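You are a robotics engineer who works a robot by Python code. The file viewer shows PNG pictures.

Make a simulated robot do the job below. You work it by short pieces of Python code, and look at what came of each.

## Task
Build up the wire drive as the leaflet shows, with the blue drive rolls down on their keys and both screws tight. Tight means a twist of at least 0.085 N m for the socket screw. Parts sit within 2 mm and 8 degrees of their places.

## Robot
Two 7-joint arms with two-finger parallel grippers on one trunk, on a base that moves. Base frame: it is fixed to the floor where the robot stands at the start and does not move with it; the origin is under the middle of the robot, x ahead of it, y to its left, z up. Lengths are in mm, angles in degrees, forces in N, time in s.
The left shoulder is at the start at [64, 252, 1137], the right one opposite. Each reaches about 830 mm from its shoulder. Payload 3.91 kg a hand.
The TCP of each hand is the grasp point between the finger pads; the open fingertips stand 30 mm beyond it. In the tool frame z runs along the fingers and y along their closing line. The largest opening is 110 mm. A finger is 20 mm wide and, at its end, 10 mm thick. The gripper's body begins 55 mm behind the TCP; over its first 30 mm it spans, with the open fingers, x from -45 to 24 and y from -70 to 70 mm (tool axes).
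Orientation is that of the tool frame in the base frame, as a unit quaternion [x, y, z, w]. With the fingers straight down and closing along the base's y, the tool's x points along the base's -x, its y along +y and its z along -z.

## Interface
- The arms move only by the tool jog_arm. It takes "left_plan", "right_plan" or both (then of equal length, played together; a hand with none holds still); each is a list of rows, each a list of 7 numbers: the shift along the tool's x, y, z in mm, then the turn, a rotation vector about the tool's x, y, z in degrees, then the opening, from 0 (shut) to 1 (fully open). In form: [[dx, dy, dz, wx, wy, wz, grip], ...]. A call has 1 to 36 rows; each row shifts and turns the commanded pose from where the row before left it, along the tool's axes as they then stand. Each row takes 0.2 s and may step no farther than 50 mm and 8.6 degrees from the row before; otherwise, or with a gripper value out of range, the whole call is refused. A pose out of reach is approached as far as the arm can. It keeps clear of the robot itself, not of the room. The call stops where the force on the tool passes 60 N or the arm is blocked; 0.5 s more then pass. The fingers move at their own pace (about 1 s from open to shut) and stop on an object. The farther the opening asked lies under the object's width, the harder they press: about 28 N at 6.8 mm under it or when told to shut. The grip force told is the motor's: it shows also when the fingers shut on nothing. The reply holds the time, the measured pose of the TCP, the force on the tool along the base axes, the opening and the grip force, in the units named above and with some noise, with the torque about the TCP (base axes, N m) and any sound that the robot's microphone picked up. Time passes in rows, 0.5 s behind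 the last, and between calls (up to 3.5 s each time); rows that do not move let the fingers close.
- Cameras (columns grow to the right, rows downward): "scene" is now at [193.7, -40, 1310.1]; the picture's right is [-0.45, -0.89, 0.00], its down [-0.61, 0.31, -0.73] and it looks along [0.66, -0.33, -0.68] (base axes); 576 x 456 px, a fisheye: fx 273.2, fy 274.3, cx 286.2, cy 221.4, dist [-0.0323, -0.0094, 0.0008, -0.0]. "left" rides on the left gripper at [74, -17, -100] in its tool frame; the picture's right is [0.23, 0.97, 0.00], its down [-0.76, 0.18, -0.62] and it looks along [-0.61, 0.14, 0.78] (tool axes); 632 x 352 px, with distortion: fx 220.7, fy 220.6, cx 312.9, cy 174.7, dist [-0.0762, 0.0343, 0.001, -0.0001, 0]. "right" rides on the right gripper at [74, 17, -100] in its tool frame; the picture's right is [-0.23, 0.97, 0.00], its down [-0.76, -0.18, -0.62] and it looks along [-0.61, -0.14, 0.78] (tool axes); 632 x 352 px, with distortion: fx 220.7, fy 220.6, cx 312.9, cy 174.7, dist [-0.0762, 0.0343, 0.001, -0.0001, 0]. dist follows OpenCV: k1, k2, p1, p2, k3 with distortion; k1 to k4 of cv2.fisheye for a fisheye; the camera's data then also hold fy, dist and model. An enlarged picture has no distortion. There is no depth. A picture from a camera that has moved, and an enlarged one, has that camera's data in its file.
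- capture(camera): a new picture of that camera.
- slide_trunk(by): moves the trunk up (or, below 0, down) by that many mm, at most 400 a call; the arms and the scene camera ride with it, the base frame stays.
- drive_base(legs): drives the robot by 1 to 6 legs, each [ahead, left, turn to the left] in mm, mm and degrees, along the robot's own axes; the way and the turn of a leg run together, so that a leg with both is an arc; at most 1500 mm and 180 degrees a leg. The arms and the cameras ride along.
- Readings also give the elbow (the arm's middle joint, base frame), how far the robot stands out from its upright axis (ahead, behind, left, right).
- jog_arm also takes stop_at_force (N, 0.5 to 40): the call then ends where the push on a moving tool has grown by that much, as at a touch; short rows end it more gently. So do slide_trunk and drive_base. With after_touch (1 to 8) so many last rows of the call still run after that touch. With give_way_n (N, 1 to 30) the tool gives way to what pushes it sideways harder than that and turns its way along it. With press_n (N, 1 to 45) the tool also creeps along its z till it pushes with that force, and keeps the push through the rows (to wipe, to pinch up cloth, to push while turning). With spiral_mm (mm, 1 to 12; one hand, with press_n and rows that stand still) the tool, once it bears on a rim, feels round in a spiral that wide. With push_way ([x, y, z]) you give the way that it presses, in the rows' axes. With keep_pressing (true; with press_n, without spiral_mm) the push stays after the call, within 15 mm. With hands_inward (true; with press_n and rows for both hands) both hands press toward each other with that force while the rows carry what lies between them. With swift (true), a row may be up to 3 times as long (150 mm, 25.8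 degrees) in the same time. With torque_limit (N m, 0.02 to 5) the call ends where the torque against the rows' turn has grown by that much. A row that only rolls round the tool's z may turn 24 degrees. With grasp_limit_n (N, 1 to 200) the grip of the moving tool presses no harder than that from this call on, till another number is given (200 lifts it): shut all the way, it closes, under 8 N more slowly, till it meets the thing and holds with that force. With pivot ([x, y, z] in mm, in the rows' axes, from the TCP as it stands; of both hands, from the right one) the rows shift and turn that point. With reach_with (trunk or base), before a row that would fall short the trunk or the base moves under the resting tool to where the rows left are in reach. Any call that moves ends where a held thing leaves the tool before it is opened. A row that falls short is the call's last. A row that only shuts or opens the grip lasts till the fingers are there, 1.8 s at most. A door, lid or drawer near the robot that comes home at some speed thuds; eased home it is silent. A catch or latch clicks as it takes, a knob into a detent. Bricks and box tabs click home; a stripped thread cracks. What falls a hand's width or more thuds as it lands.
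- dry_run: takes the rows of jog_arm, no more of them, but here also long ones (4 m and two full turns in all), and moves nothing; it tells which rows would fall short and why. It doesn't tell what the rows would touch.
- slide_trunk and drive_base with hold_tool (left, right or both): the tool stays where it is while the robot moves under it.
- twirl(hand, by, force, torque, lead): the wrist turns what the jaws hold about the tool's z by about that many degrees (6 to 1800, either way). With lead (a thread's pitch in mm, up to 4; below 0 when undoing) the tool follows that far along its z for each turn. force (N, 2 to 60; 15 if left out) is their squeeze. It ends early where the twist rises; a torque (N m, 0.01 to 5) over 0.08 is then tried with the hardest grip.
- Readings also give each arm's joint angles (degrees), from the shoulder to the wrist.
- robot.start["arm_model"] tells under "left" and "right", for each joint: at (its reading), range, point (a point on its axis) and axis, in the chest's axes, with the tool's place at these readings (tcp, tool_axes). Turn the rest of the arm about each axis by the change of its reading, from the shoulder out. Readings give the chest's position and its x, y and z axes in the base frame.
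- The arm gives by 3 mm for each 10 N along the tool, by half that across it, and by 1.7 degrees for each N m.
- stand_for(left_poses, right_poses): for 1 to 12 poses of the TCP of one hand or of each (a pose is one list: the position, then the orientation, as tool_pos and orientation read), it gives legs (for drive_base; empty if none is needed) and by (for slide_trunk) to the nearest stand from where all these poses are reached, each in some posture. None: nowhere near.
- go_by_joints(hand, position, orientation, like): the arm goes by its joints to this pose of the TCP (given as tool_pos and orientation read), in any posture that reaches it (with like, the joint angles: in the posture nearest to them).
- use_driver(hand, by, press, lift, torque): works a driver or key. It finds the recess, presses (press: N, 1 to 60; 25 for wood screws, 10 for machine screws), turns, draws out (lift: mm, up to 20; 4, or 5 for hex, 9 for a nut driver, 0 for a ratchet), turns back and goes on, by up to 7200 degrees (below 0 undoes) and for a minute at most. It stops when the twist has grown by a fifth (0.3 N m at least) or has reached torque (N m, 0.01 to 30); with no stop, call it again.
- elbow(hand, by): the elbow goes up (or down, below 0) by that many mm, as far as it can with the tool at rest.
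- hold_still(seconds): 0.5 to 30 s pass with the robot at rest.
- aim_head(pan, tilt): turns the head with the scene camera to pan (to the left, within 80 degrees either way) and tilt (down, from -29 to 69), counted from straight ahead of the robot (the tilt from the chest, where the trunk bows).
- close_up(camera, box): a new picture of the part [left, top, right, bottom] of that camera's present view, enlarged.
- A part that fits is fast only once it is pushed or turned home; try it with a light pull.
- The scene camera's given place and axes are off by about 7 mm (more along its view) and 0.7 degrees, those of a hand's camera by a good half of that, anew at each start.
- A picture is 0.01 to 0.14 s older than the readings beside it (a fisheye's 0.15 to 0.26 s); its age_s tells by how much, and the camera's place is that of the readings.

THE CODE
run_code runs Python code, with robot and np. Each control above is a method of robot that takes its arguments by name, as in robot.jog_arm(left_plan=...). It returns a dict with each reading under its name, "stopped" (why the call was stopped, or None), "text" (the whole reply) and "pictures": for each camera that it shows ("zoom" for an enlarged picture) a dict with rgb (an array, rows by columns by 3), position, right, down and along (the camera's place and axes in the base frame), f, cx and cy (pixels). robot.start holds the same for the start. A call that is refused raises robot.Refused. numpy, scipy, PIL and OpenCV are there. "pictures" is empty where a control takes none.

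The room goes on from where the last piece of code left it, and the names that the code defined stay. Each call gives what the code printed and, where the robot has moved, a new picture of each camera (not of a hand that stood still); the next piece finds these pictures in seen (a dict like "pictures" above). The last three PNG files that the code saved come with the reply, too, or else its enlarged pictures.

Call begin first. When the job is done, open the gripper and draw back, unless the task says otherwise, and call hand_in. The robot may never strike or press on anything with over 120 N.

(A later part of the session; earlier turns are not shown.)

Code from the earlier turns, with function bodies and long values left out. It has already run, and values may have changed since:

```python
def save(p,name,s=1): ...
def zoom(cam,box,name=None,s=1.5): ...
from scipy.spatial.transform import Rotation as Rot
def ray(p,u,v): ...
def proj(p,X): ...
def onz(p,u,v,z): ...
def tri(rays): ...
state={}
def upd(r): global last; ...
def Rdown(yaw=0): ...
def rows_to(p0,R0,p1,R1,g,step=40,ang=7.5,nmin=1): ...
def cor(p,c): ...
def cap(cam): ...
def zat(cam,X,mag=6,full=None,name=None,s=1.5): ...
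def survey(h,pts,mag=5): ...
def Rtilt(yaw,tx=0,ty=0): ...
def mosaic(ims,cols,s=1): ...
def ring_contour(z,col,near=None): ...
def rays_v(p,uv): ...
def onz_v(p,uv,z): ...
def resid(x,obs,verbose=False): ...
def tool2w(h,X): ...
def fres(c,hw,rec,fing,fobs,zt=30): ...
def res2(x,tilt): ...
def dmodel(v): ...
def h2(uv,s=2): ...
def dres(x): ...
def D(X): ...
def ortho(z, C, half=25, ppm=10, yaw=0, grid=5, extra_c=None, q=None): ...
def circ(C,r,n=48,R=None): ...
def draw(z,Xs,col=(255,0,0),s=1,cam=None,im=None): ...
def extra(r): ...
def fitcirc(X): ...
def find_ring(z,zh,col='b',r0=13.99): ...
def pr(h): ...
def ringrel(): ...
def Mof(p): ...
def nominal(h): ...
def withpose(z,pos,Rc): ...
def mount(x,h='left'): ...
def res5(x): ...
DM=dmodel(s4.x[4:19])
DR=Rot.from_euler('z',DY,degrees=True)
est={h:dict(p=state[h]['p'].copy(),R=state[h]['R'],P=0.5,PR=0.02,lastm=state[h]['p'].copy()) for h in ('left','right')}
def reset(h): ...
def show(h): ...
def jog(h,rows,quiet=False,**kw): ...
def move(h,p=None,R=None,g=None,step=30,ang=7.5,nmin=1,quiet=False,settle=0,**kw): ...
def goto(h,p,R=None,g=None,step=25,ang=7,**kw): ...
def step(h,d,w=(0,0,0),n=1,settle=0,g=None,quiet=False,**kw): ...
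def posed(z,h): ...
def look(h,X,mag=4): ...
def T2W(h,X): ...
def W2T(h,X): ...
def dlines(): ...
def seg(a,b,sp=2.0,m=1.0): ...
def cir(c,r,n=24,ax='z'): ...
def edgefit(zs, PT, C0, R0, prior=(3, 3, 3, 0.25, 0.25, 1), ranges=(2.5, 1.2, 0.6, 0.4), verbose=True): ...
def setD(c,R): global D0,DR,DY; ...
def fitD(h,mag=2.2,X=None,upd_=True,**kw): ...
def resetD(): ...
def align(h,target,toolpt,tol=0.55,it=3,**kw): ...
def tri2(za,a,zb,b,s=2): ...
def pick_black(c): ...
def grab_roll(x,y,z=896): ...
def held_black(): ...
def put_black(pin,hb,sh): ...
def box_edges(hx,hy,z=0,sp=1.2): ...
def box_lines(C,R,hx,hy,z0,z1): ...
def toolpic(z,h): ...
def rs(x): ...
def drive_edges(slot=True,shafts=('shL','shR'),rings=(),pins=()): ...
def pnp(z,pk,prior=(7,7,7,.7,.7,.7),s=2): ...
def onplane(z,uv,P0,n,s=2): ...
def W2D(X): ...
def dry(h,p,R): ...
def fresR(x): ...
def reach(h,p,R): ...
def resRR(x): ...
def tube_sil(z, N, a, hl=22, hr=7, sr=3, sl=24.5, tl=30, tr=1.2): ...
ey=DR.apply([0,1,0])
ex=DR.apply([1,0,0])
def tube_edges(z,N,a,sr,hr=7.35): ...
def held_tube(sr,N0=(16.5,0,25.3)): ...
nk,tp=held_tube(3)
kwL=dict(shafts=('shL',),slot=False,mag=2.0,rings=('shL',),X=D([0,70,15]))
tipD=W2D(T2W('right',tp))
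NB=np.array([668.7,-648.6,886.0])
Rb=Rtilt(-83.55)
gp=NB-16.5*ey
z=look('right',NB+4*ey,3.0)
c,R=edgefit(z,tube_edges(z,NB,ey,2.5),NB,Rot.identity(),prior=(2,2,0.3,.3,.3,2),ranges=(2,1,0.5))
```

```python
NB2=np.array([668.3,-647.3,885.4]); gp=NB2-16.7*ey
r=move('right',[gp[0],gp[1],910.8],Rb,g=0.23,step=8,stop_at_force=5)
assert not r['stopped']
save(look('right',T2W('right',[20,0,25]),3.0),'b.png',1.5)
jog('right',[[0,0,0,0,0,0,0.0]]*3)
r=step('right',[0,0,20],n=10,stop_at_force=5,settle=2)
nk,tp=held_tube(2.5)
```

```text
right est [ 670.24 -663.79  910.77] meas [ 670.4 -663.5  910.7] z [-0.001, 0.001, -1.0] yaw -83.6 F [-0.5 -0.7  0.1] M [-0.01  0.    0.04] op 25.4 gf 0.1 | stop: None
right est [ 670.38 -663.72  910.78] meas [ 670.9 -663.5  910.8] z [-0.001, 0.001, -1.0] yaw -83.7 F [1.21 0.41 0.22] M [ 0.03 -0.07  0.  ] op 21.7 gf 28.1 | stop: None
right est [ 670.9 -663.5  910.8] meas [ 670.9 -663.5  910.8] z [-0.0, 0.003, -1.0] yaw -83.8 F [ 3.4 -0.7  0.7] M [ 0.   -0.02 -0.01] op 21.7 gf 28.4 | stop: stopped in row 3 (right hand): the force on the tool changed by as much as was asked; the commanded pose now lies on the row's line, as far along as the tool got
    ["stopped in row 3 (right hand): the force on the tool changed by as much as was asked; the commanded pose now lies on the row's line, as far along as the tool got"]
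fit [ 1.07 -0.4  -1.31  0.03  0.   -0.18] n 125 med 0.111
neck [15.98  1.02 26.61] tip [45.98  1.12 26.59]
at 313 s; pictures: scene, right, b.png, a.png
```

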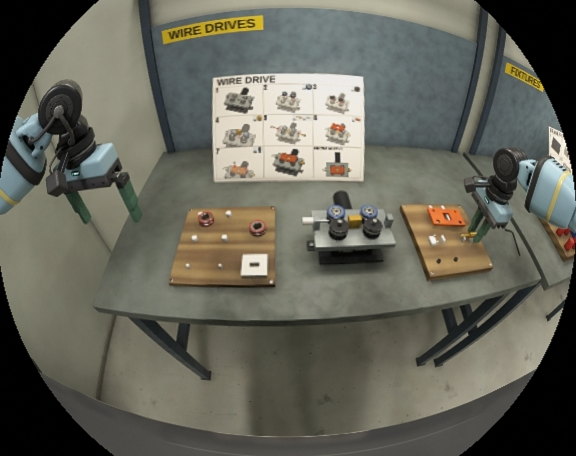

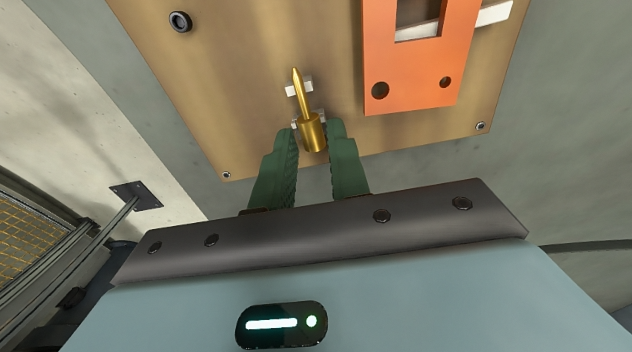

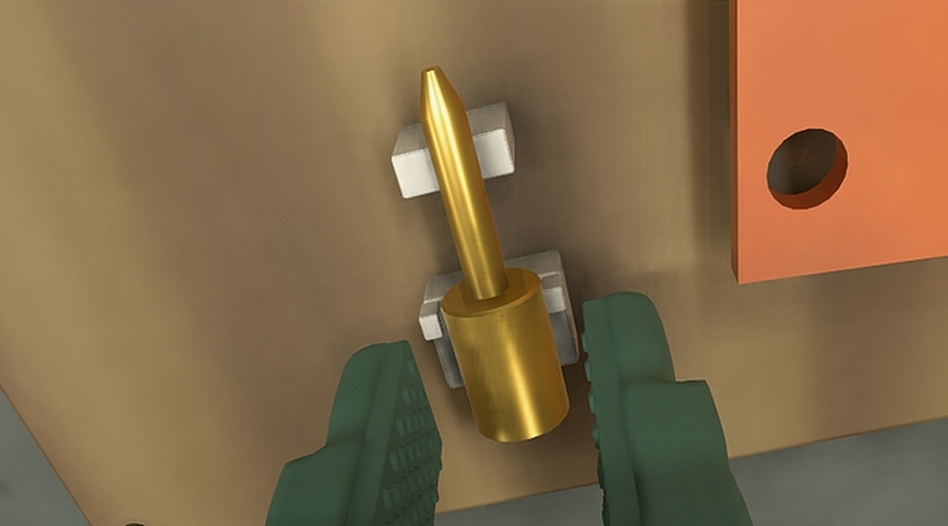

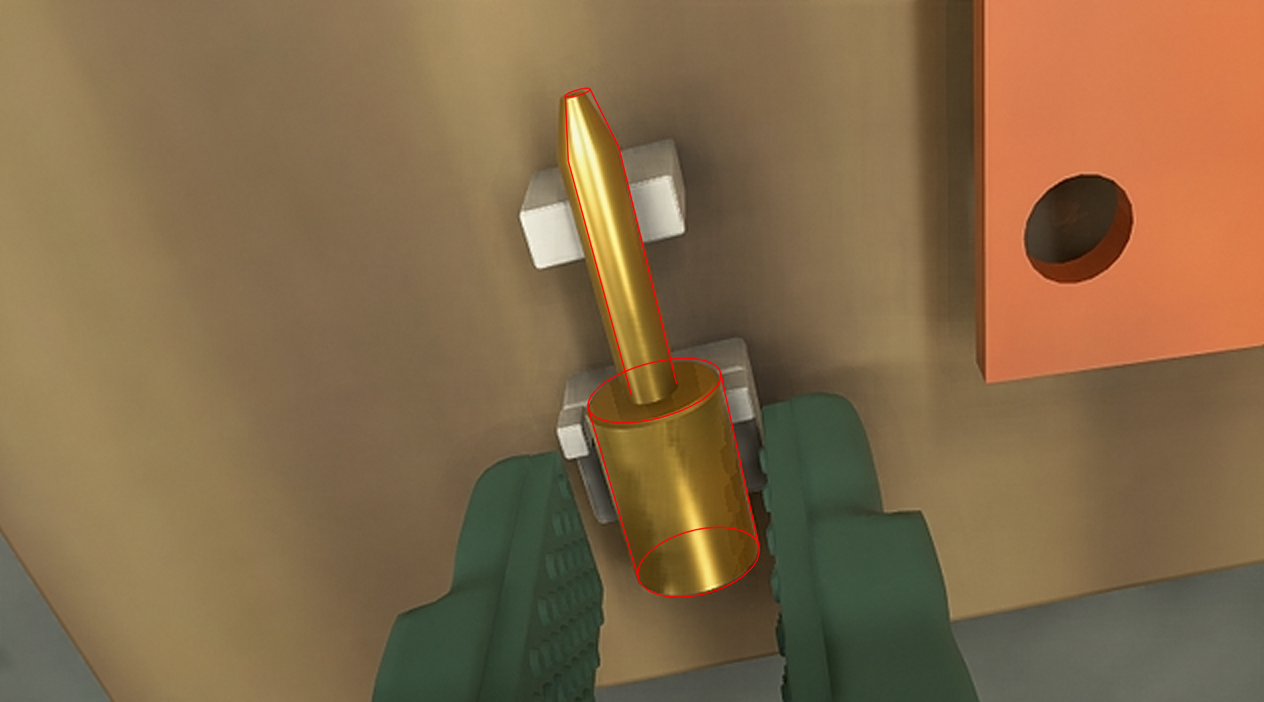

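```python
jog('right',[[0,0,0,0,0,0,0.25]]*2)
step('right',-2.0*ey+0.6*ex+[0,0,0.5],settle=1)
save(look('right',T2W('right',[20,0,25]),4.0),'b.png',1.5)
jog('right',[[0,0,0,0,0,0,0.0]]*3)
if state['right']['op']<16:
    r=step('right',[0,0,20],n=10,stop_at_force=5,settle=2)
    nk,tp=held_tube(2.7,N0=(18.3,0,25.5))
```

```text
right est [ 670.4  -663.55  910.75] meas [ 669.9 -663.6  910.7] z [-0.0, 0.003, -1.0] yaw -83.8 F [1.   0.01 0.06] M [ 0.02  0.01 -0.01] op 28.1 gf 0.0 | stop: None
right est [ 671.04 -665.41  911.4 ] meas [ 670.7 -665.3  911.7] z [-0.0, 0.003, -1.0] yaw -83.8 F [ 0.4  0.3 -0.1] M [-0.01  0.04 -0.01] op 28.1 gf 0.0 | stop: None
right est [ 671.04 -665.41  911.4 ] meas [ 670.6 -665.3  911.8] z [-0.0, 0.003, -1.0] yaw -83.8 F [-0.07 -0.32 -0.03] M [0.02 0.01 0.  ] op 13.5 gf 28.1 | stop: None
right est [ 671.06 -665.57  931.62] meas [ 671.1 -666.   932.2] z [-0.0, 0.003, -1.0] yaw -83.7 F [-0.55  0.69 -0.91] M [-0.01  0.02  0.02] op 13.5 gf 28.3 | stop: None
fit [-0.12 -0.42 -3.2  -0.05 -0.   -0.18] n 111 med 0.137
neck [17.88 -0.17 28.7 ] tip [47.88 -0.07 28.73]
at 318 s; pictures: scene, right, b.png, a.png
```

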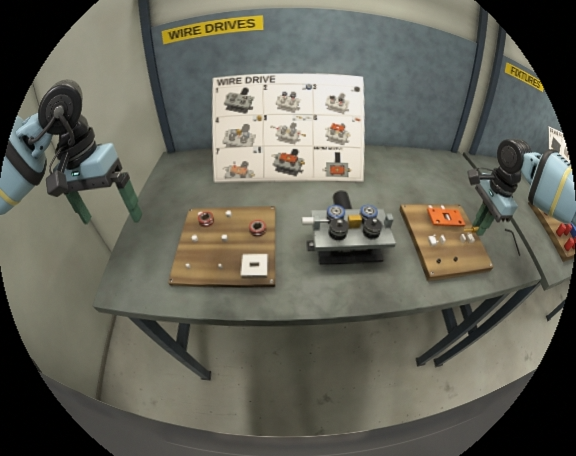

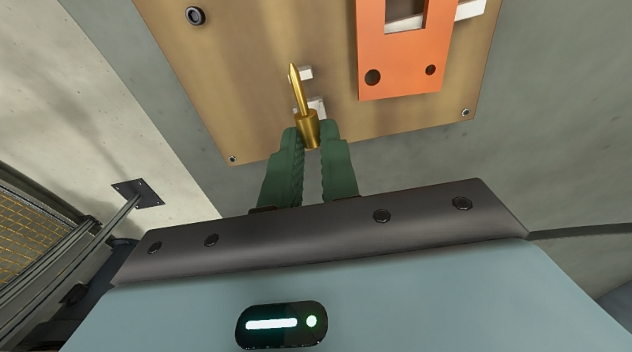

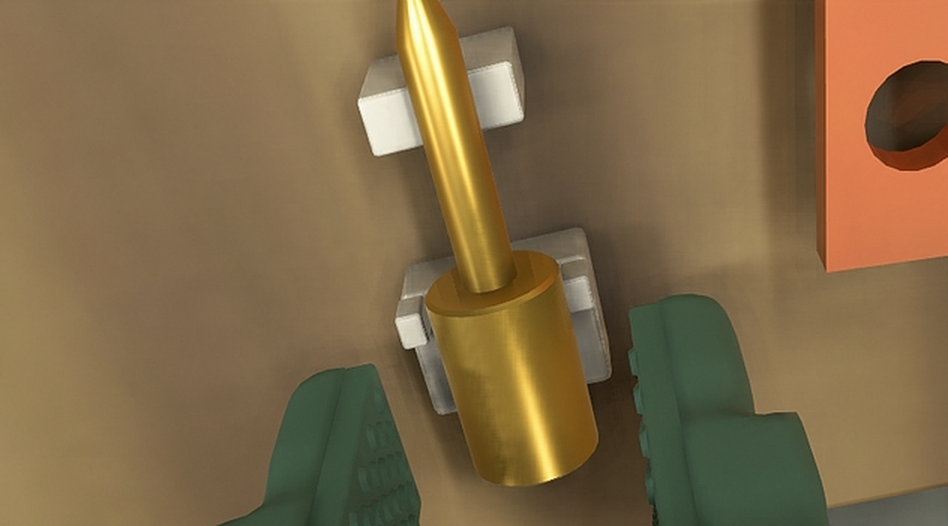

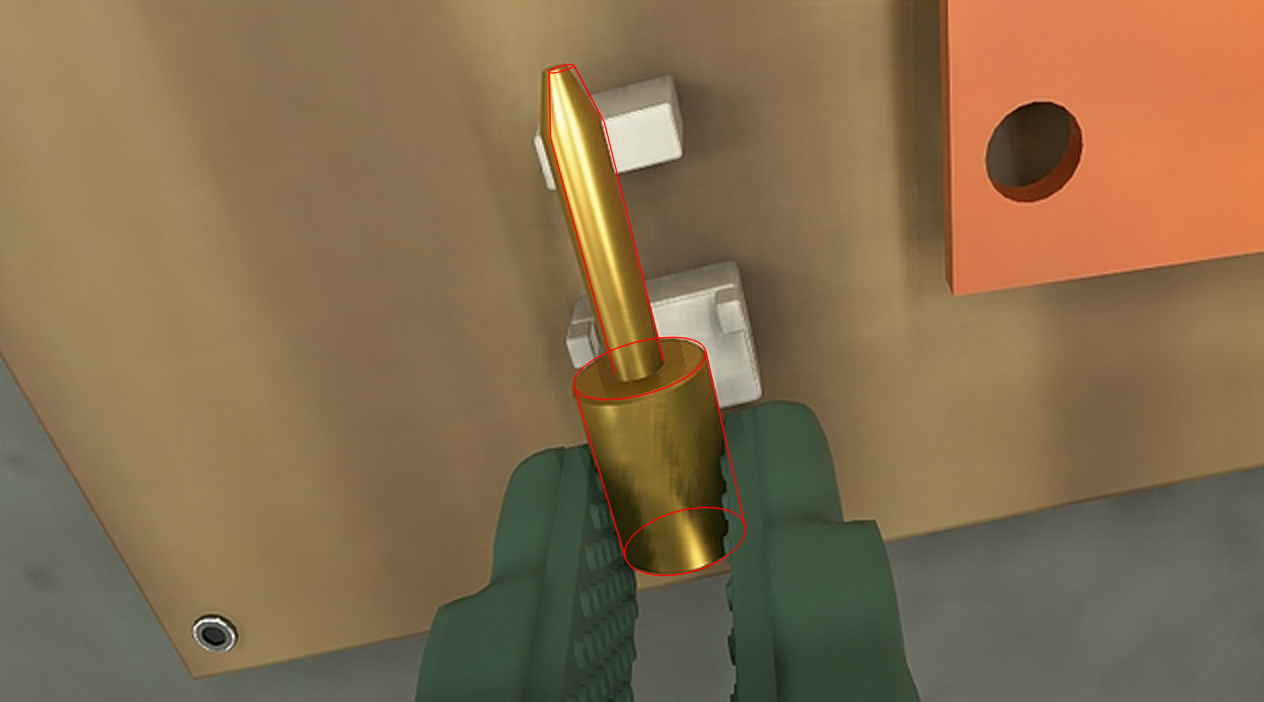

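```python
nk,tp=held_tube(3.0,N0=(18.5,0,26))
move('right',[668,-600,1020],quiet=True)
r=upd(robot.drive_base(legs=[[0,-140,0]],hold_tool='right')); print(r['robot x, y, heading'],r['stopped'],extra(r))
upd(robot.hold_still(seconds=1.5)); reset('left'); reset('right'); show('left'); show('right')
resetD()
P=D('RhO')-8*ey-Rb.apply(tp); print(P)
assert reach('right',[P[0],P[1],1020],Rb)
move('right',[P[0],P[1],1020],Rb); print(state['right']['q'])
assert reach('right',P,Rb)
goto('right',P+[0,0,15],Rb)
kwR=dict(shafts=('shR',),slot=False,mag=2.0,rings=('shR',),X=D([0,-70,15]))
z=fitD('right',**kwR); save(draw(z,dlines(),s=2),'b.png'); print(W2D(T2W('right',tp)),DM['RhO'])
```

```text
fit [-0.28 -0.44 -2.24  0.03  0.    0.58] n 98 med 0.048
neck [18.09 -0.33 28.24] tip [48.09 -0.63 28.22]
[80.5, -401.7, 5.4] None []
left est [ 532.8  -49.7 1059.3] meas [ 532.8  -49.7 1059.3] z [0.002, -0.002, -1.0] yaw 6.5 F [-0.06  0.    0.12] M [ 0.03  0.   -0.02] op 109.5 gf 0.2 | stop: None
right est [ 669.7 -600.3 1018.8] meas [ 669.7 -600.3 1018.8] z [-0.001, 0.001, -1.0] yaw -83.7 F [-0.03  0.02 -0.08] M [ 0.02  0.01 -0.05] op 13.5 gf 27.8 | stop: None
[ 669.34 -474.54  957.19]
right est [ 668.63 -473.89 1019.56] meas [ 668.2 -473.5 1019.3] z [-0.001, -0.001, -1.0] yaw -83.6 F [-0.9  0.  -0.6] M [-0.03 -0.03  0.03] op 13.5 gf 27.9 | stop: None
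[130.0, 24.1, -100.2, 79.2, 103.2, -88.0, 142.8]
right est [ 669.6  -474.83  972.44] meas [ 670.2 -475.5  973. ] z [-0.001, 0.0, -1.0] yaw -83.6 F [-0.1  0.2  0.1] M [ 0.   -0.02 -0.02] op 13.5 gf 28.0 | stop: None
fit [ 0.67 -0.53 -1.32  0.23 -0.47  0.46] n 87 med 0.046
drive [ 653.97 -338.83  909.68] yaw 6.91
[ -0.76 -88.69  34.83] [  0.   -81.09  17.96]
at 328 s; pictures: scene, right, left, a.png, b.png
```

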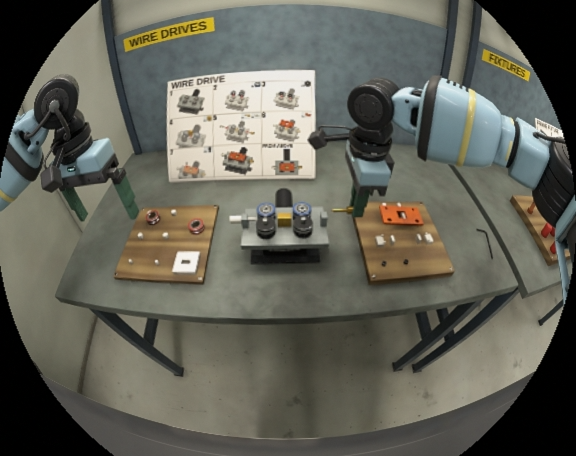

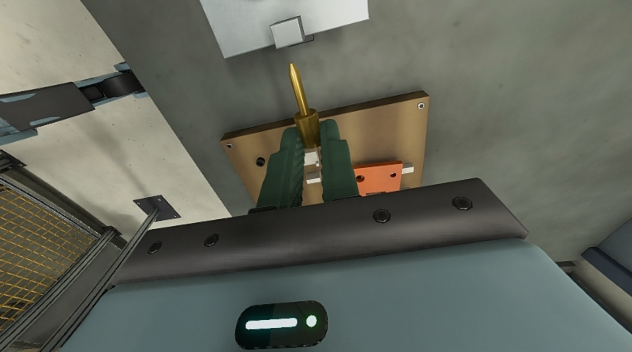

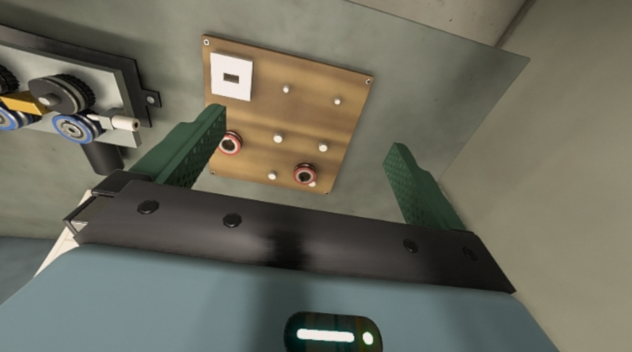

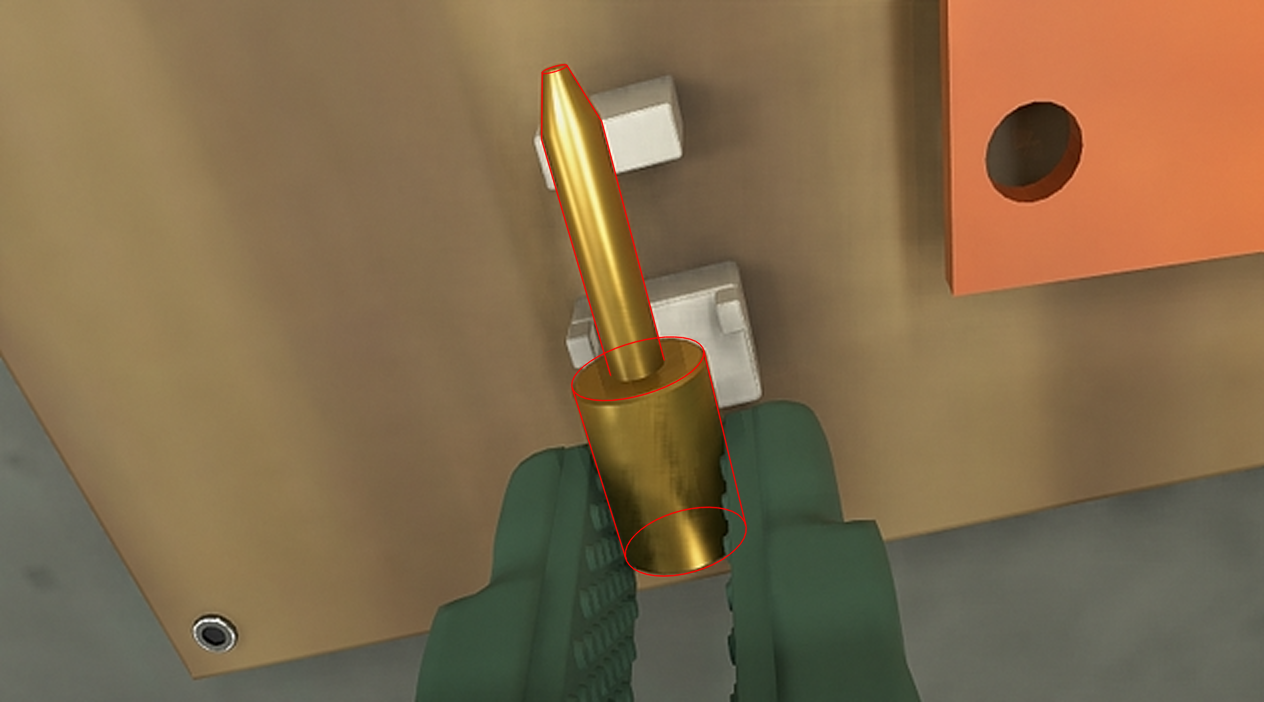

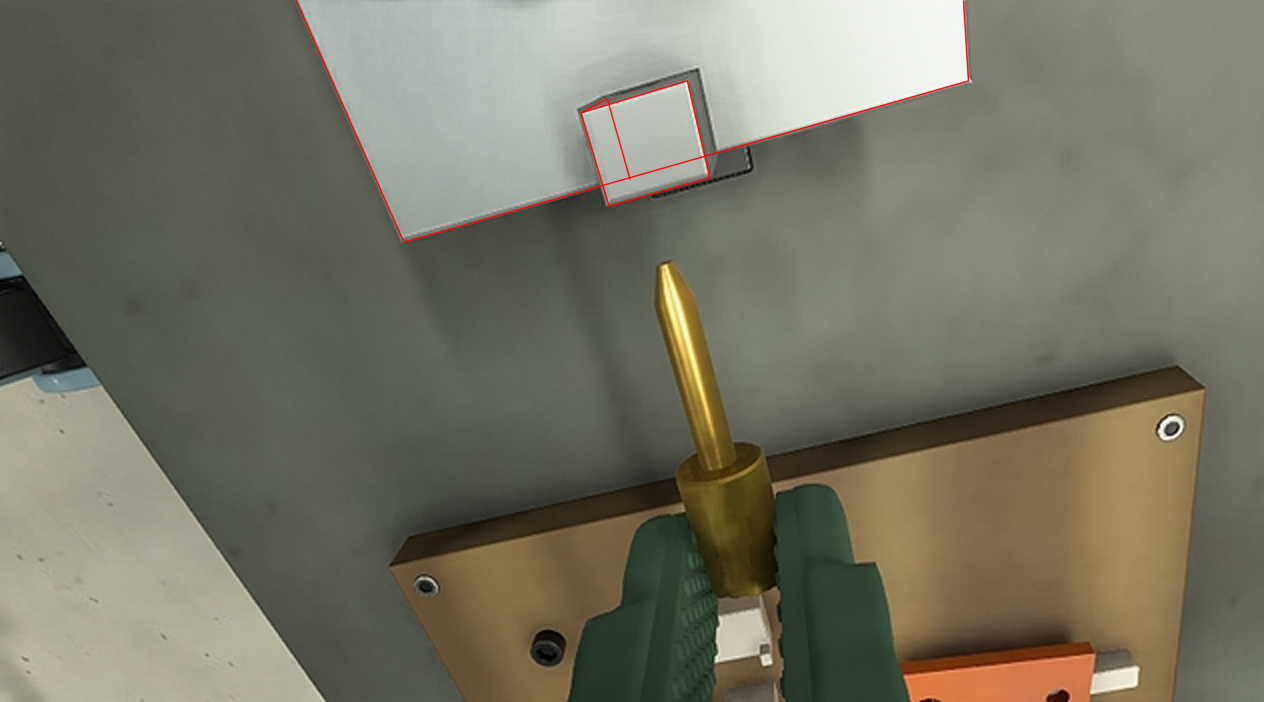

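```python
e=D([0,-86,18.5])-T2W('right',tp); step('right',e,n=3,settle=1,stop_at_force=4)
z=fitD('right',**kwR); print(W2D(T2W('right',tp)))
zs=look('scene',D([0,-95,15]),14); save(draw(zs,dlines()[:4]+[circ(D('RhI'),3.3,R=DR*Rot.from_euler('x',90,degrees=True)),np.array([D([0,-40,17.96]),D([0,-150,17.96])])],s=2),'b.png')
```

```text
right est [ 670.28 -472.11  956.11] meas [ 670.6 -472.4  956.1] z [-0.001, 0.001, -1.0] yaw -83.6 F [-0.4  0.1 -0.6] M [ 0.01 -0.01 -0.02] op 13.5 gf 27.8 | stop: None
fit [-0.55 -0.2   0.21  0.18 -0.53  0.01] n 85 med 0.07
drive [ 653.41 -339.03  909.89] yaw 6.92
[  0.68 -85.99  18.21]
at 329 s; pictures: scene, right, b.png
```

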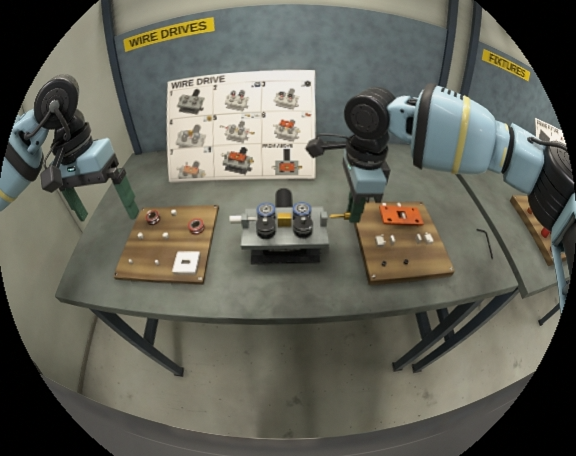

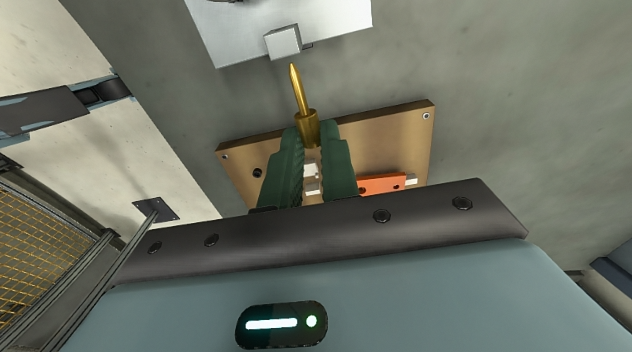

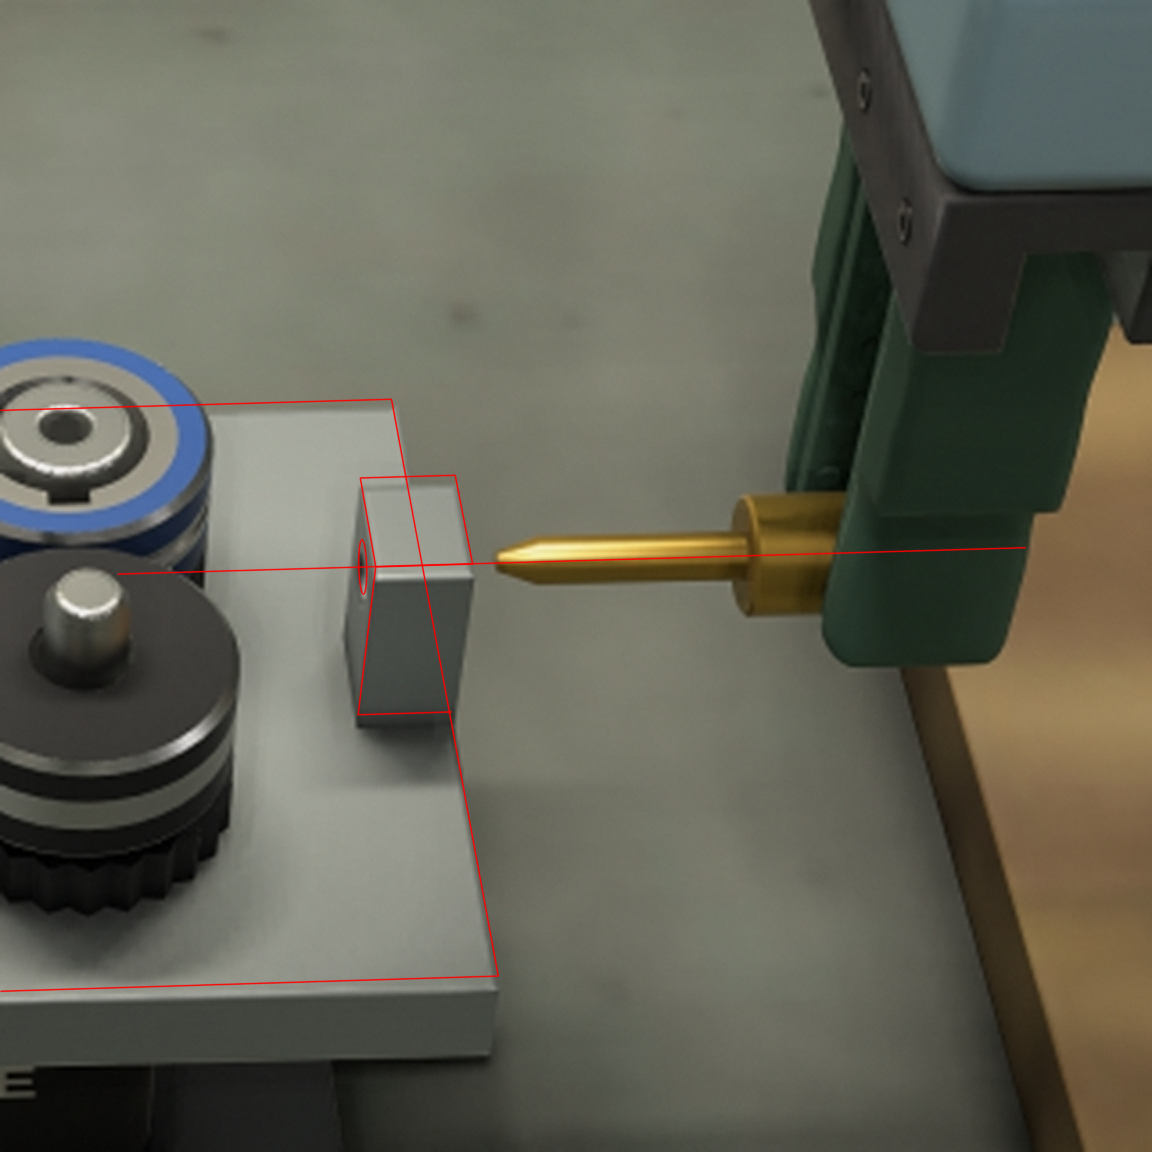

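```python
step('right',2*ey-0.6*ex+[0,0,-0.8],settle=1,quiet=True)
r=step('right',15*ey,n=15,stop_at_force=4,settle=2)
z=fitD('right',**kwR); print(W2D(T2W('right',tp)))
if not r['stopped']:
    F=np.array(last['right_mean force']); F-=ey*(F@ey)
    r=step('right',20*ey+0.25*F*[1,1,0],n=20,stop_at_force=7,settle=2)
    z=fitD('right',**kwR); print(W2D(T2W('right',tp)))
save(look('right',T2W('right',[25,0,25]),3.0),'a.png',1.5)
save(look('scene',D([0,-80,15]),14),'b.png',1.5)
```

```text
right est [ 667.59 -455.2   955.39] meas [ 664.6 -455.5  957.3] z [-0.001, 0.001, -1.0] yaw -83.6 F [ 0.08 -0.44 -2.01] M [-0.15 -0.02 -0.02] op 13.4 gf 28.4 | stop: None
fit [ 0.27  0.85 -0.27 -0.32 -0.6  -0.06] n 111 med 0.098
drive [ 653.68 -338.19  909.62] yaw 6.86
[ -0.24 -69.84  17.13]
right est [ 664.1 -437.3  954. ] meas [ 664.1 -437.3  954. ] z [0.004, -0.004, -1.0] yaw -83.3 F [ 0.39 -6.32 -1.94] M [-0.08 -0.03  0.02] op 13.4 gf 27.9 | stop: stopped in row 22 (right hand): the force on the tool changed by as much as was asked; the commanded pose now lies on the row's line, as far along as the tool got
    ['heard: snap', "stopped in row 22 (right hand): the force on the tool changed by as much as was asked; the commanded pose now lies on the row's line, as far along as the tool got"]
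fit [-0.98  0.28 -0.8  -0.32 -0.6  -0.16] n 169 med 0.09
drive [ 652.7  -337.9   908.82] yaw 6.70
[ -0.66 -52.2   16.39]
at 338 s; pictures: scene, right, a.png, b.png
```

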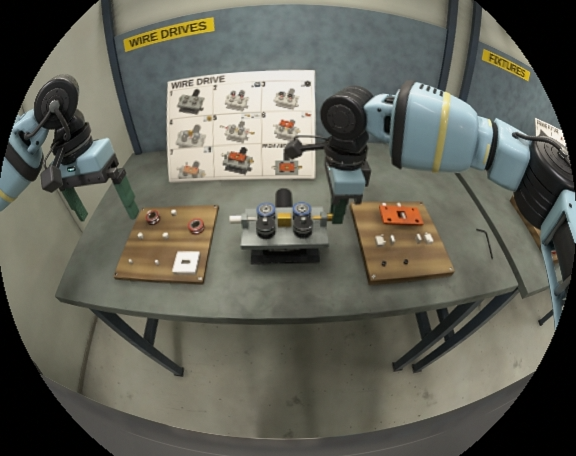

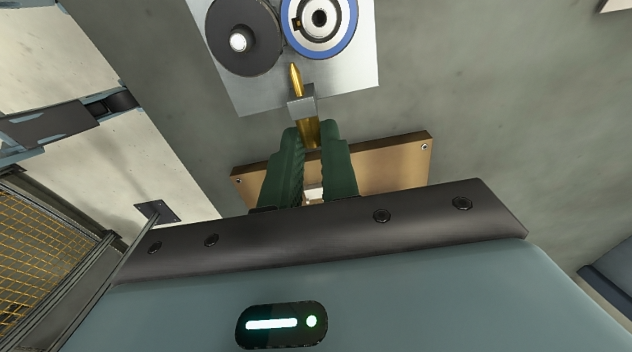

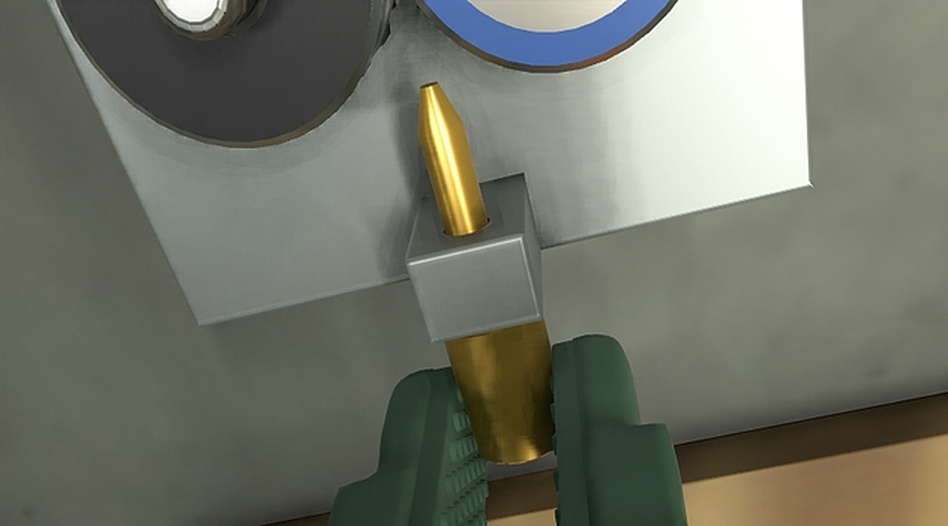

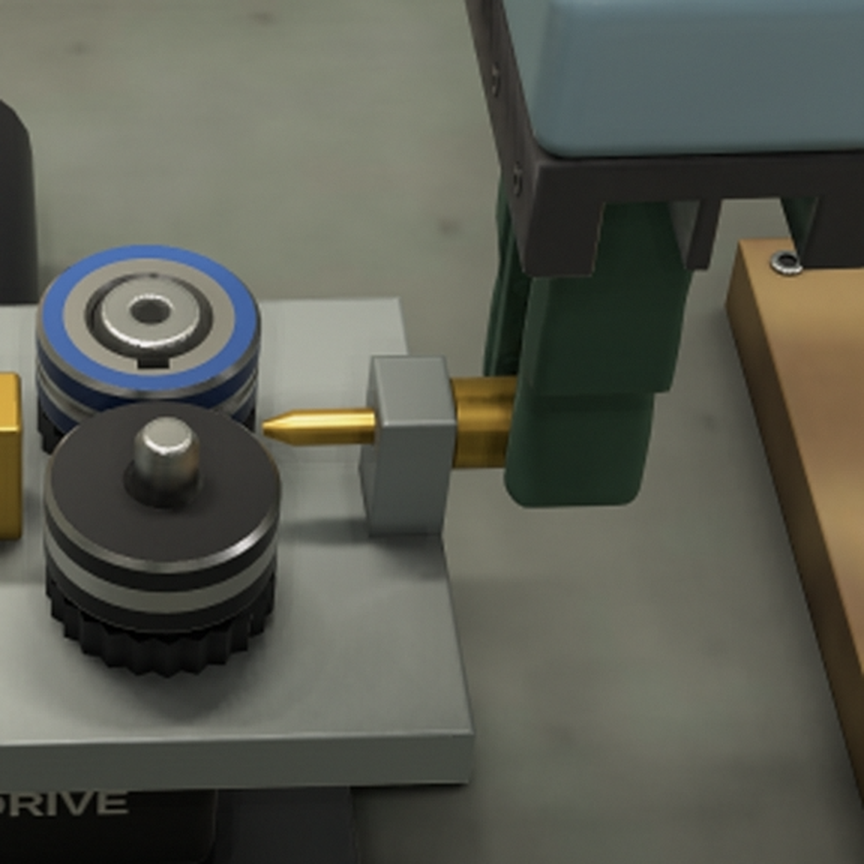

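```python
for i in range(7):
    r=step('right',-0.9*ey,n=1,settle=3,quiet=True)
    F=np.array(last['right_mean force'])@ey; print(F)
    if F>1.5: break
z=fitD('right',**kwR); tipD=W2D(T2W('right',tp)); print(tipD)
assert tipD[1]>-52.8
step('right',1.2*ey,settle=1)
jog('right',[[0,0,0,0,0,0,0.22]]*2,quiet=True)
step('right',[0,0,35],n=5,stop_at_force=5)
resetD()
move('right',[680,-480,1020],quiet=True)
CC=np.array([731,-601.7,883.5])
cv=[]
for p,R in [([715,-600,975],Rtilt(2)),([731,-590,965],Rtilt(92))]:
    move('right',[p[0],p[1],1000],R,quiet=True)
    assert reach('right',p,R); goto('right',p,R,g=1.0)
    cv.append(look('right',CC,2.2))
save(cv[0],'a.png',2); save(cv[1],'b.png',2)
```

```text
-0.8091928121516532
2.146674869606616
fit [ 0.22 -1.86 -0.26 -0.52 -0.61  0.01] n 171 med 0.089
drive [ 652.92 -339.76  908.56] yaw 6.71
[ -0.68 -52.19  16.47]
right est [ 664.17 -437.9   954.  ] meas [ 664.  -437.4  953.9] z [0.004, -0.004, -1.0] yaw -83.3 F [-0.9  0.7 -0.3] M [ 0.01 -0.01 -0.04] op 13.4 gf 28.1 | stop: None
right est [ 664.61 -437.58  989.26] meas [ 665.  -437.3  989.5] z [0.003, -0.003, -1.0] yaw -83.3 F [ 0.4  0.  -0.3] M [ 0.   -0.01  0.05] op 24.4 gf 0.0 | stop: None
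right est [ 715.42 -600.23  974.9 ] meas [ 716.3 -600.7  974.7] z [-0.001, -0.0, -1.0] yaw 2.0 F [-0.1 -0.2  0.7] M [ 0.02  0.04 -0.01] op 109.9 gf 0.0 | stop: None
right est [ 731.34 -589.88  964.88] meas [ 732.1 -589.6  964.6] z [-0.002, -0.001, -1.0] yaw 92.0 F [ 0.7 -0.4  0. ] M [-0.02  0.01  0.01] op 109.9 gf 0.0 | stop: None
at 352 s; pictures: scene, right, a.png, b.png
```

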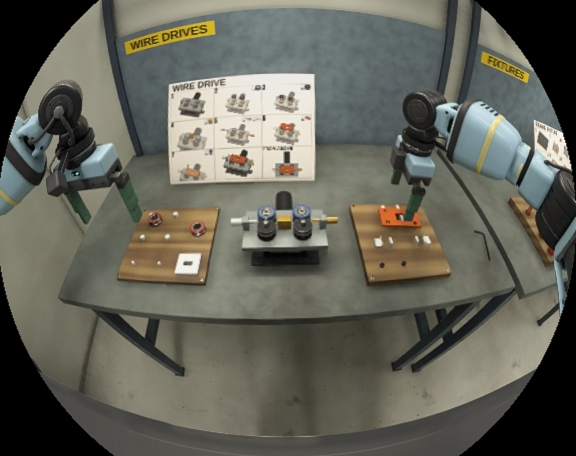

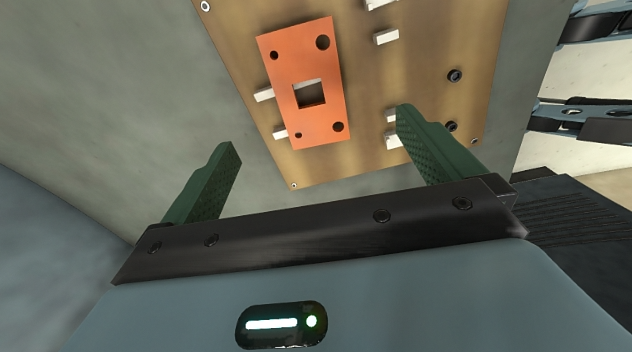

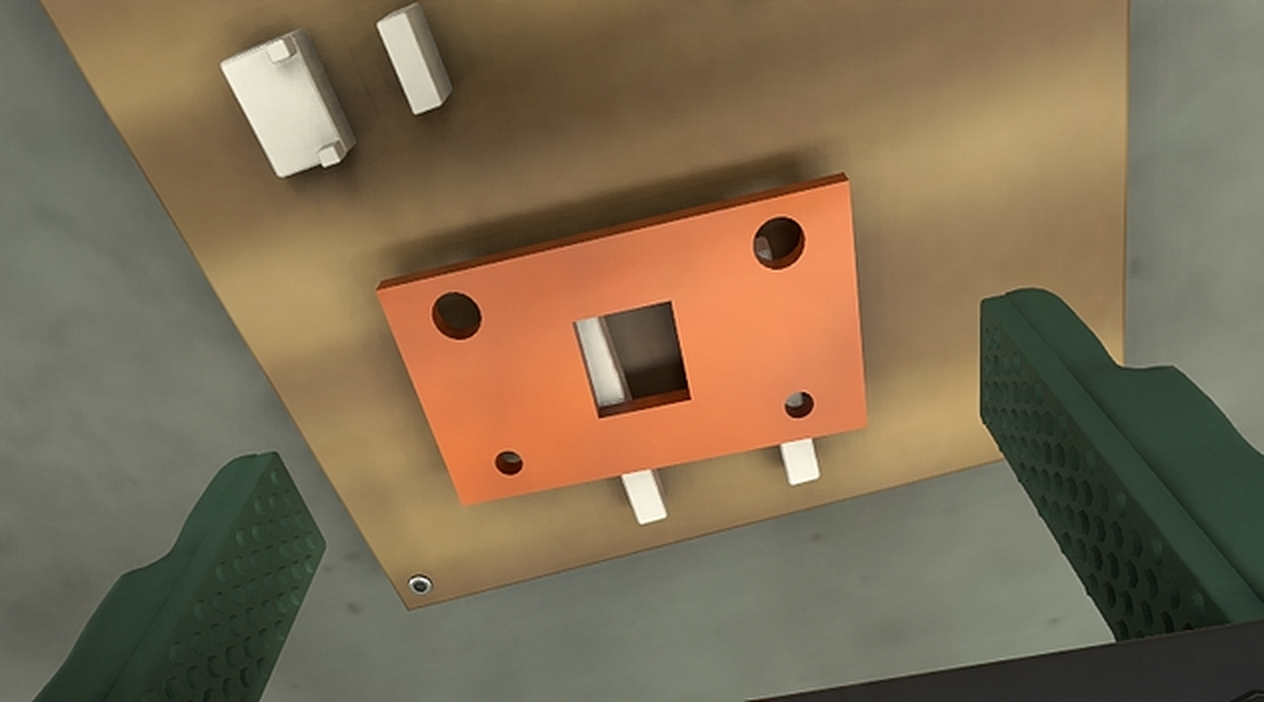

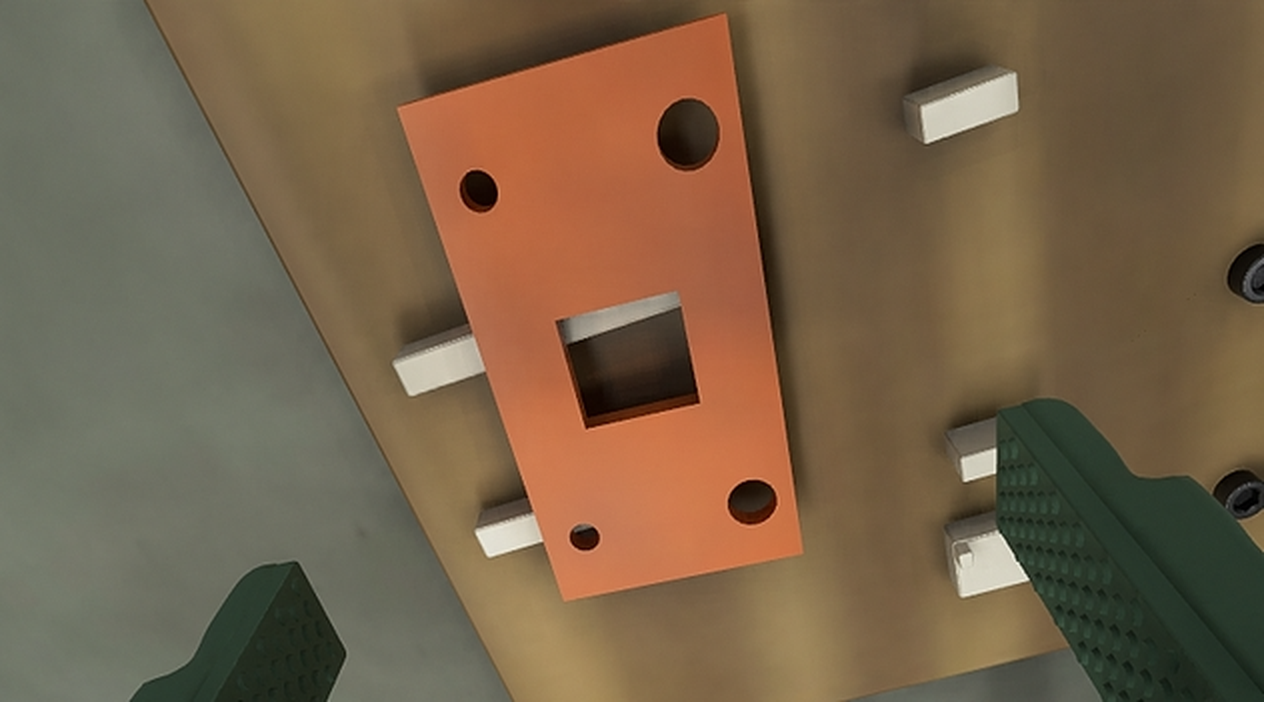

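```python
G={}
for n,a,b in [('FR',(376,291),(725,13)),('FL',(848,182),(803,553)),('BL',(867,428),(565,601)),('BR',(465,506),(398,108)),('hFR',(457,315),(688,134)),('hFL',(779,243),(752,502)),('hBL',(799,404),(585,537)),('hBR',(509,463),(479,191)),
 ('wFR',(573,323),(679,291)),('wFL',(671,301),(700,403)),('wBL',(691,400),(585,429)),('wBR',(599,418),(556,320)),('r1R',(641,524),(393,363)),('r1L',(666,518),(410,396)),('r2R',(791,486),(474,531)),('r2L',(819,480),(488,557))]:
    G[n]=tri2(cv[0],a,cv[1],b)[0]
Cc=np.mean([G[k] for k in ('FR','FL','BL','BR')],0); v=(G['FL']+G['BL']-G['FR']-G['BR']); cy=np.degrees(np.arctan2(-v[0],v[1])); print(Cc,cy)
Rc=Rot.from_euler('z',cy,degrees=True)
for k in G: print(k,Rc.inv().apply(G[k]-Cc))
save(ortho(cv[1],Cc,60,8,cy),'a.png')
print(onz(cv[0],*h2((846,173)),0)[:0], [W for W in [onplane(cv[0],(846,173),G['FL'],Rc.apply([1,0,0]))-G['FL'],onplane(cv[0],(381,281),G['FR'],Rc.apply([1,0,0]))-G['FR']]])
```

```text
[ 731.75 -601.84  882.33] 2.372291329098716
FR [-28.29 -49.91  -1.18]
FL [-27.85  50.13   1.27]
BL [27.85 49.77  1.42]
BR [ 28.29 -49.99  -1.52]
hFR [-19.11 -34.87  -1.48]
hFL [-18.77  35.51   0.24]
hBL [18.9  35.27  0.09]
hBR [ 18.88 -35.1   -1.03]
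wFR [-12.21 -10.5    0.14]
wFL [-11.99  11.35   0.27]
wBL [12.14 11.19  0.02]
wBR [ 11.9  -10.76  -0.61]
r1R [47.93 -8.73 -7.21]
r1L [46.81 -1.83 -6.05]
r2R [44.6  31.03 -6.05]
r2L [43.61 37.91 -5.08]
[] [array([-0.03,  0.71, -5.46]), array([-0.  ,  0.11, -5.54])]
at 352 s; pictures: a.png
```

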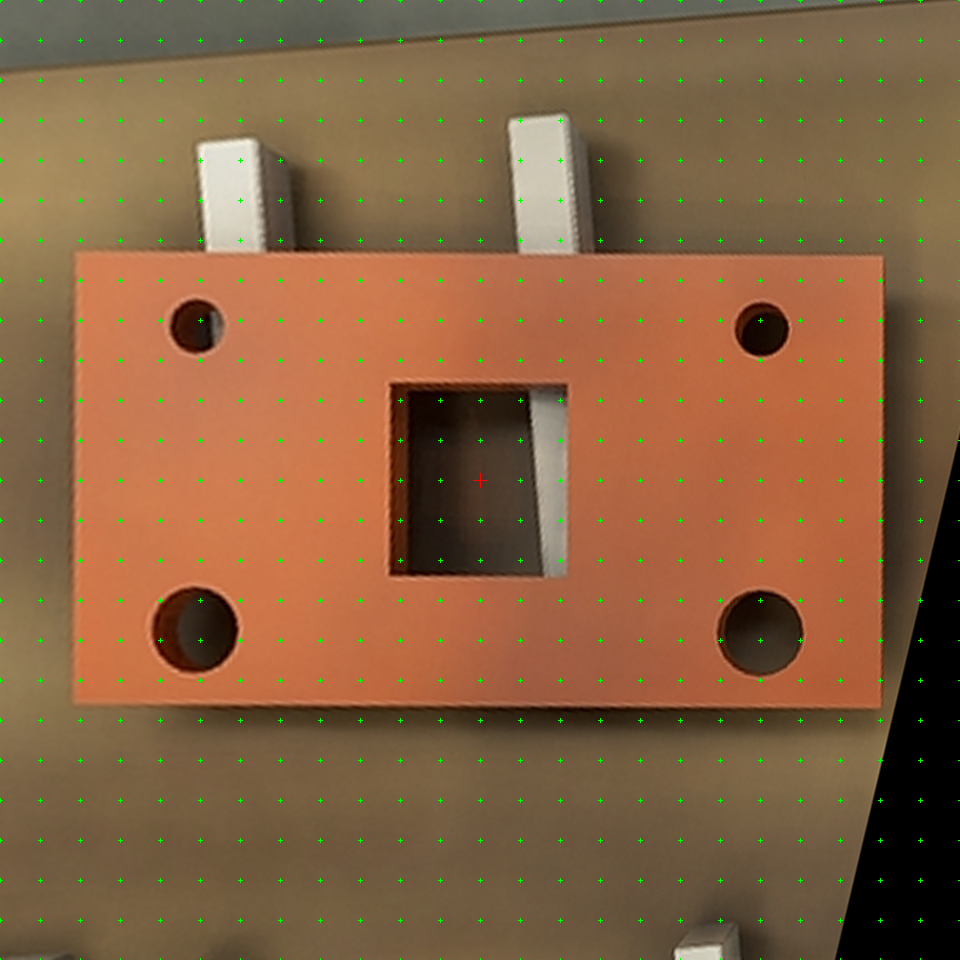

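```python
def cover_edges(s=1.0):
    E=[box_edges(28*s,50*s,0,2.5),box_edges(12*s,11*s,0,1.5)]
    for sy in (1,-1): E+=[cir([-18.7*s,35*s*sy,0],5.3*s,20),cir([18.7*s,35*s*sy,0],3.35*s,14)]
    return np.vstack([e[0] for e in E]),np.vstack([e[1] for e in E])
def cover_lines(c,R,s=1.0):
    L=box_lines(c,R,28*s,50*s,0,-6)[:1]+box_lines(c,R,12*s,11*s,0,0)[:1]
    for sy in (1,-1): L+=[circ(c+R.apply([-18.7*s,35*s*sy,0]),5.3*s,R=R),circ(c+R.apply([18.7*s,35*s*sy,0]),3.35*s,R=R)]
    return L
Rg=Rtilt(92.1)
goto('right',[731.7,-601.8,925],Rg,g=0.62)
z=look('right',Cc,2.0)
c,R=edgefit(z,cover_edges(),Cc+[0,0,1],Rot.from_euler('z',2.1,degrees=True)); print(c,W2T('right',c))
save(draw(z,cover_lines(c,R),s=2),'a.png')
step('right',[c[0]-est['right']['p'][0],c[1]-est['right']['p'][1],-10],n=2,quiet=True)
r=step('right',[0,0,-12],n=15,stop_at_force=2.5)
z=look('right',Cc,2.0)
c,R=edgefit(z,cover_edges(),c,Rot.from_euler('z',2.1,degrees=True)); print(c,W2T('right',c))
save(look('scene',Cc,12),'b.png',1.5)
```

```text
right est [ 731.91 -601.92  924.98] meas [ 732.6 -602.3  924.9] z [-0.001, -0.0, -1.0] yaw 92.1 F [ 0.2 -0.3 -0.2] M [0.01 0.01 0.01] op 68.1 gf 0.1 | stop: None
fit [ 0.21 -0.39  0.36  0.01 -0.03 -0.24] n 250 med 0.029
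[ 731.95 -602.23  883.69] [ 0.31 -0.07 41.28]
right est [ 732.5 -601.7  907.6] meas [ 732.5 -601.7  907.6] z [-0.003, -0.0, -1.0] yaw 92.1 F [-0.2  0.8  0.7] M [-0.02 -0.03  0.01] op 68.1 gf 0.8 | stop: stopped in row 13 (right hand): the force on the tool changed by as much as was asked; the commanded pose now lies on the row's line, as far along as the tool got
    ["stopped in row 13 (right hand): the force on the tool changed by as much as was asked; the commanded pose now lies on the row's line, as far along as the tool got"]
fit [-0.63  1.74 -0.8   0.    0.06 -0.26] n 249 med 0.045
[ 731.32 -600.49  882.9 ] [-1.25  1.06 24.71]
at 358 s; pictures: scene, right, a.png, b.png
```

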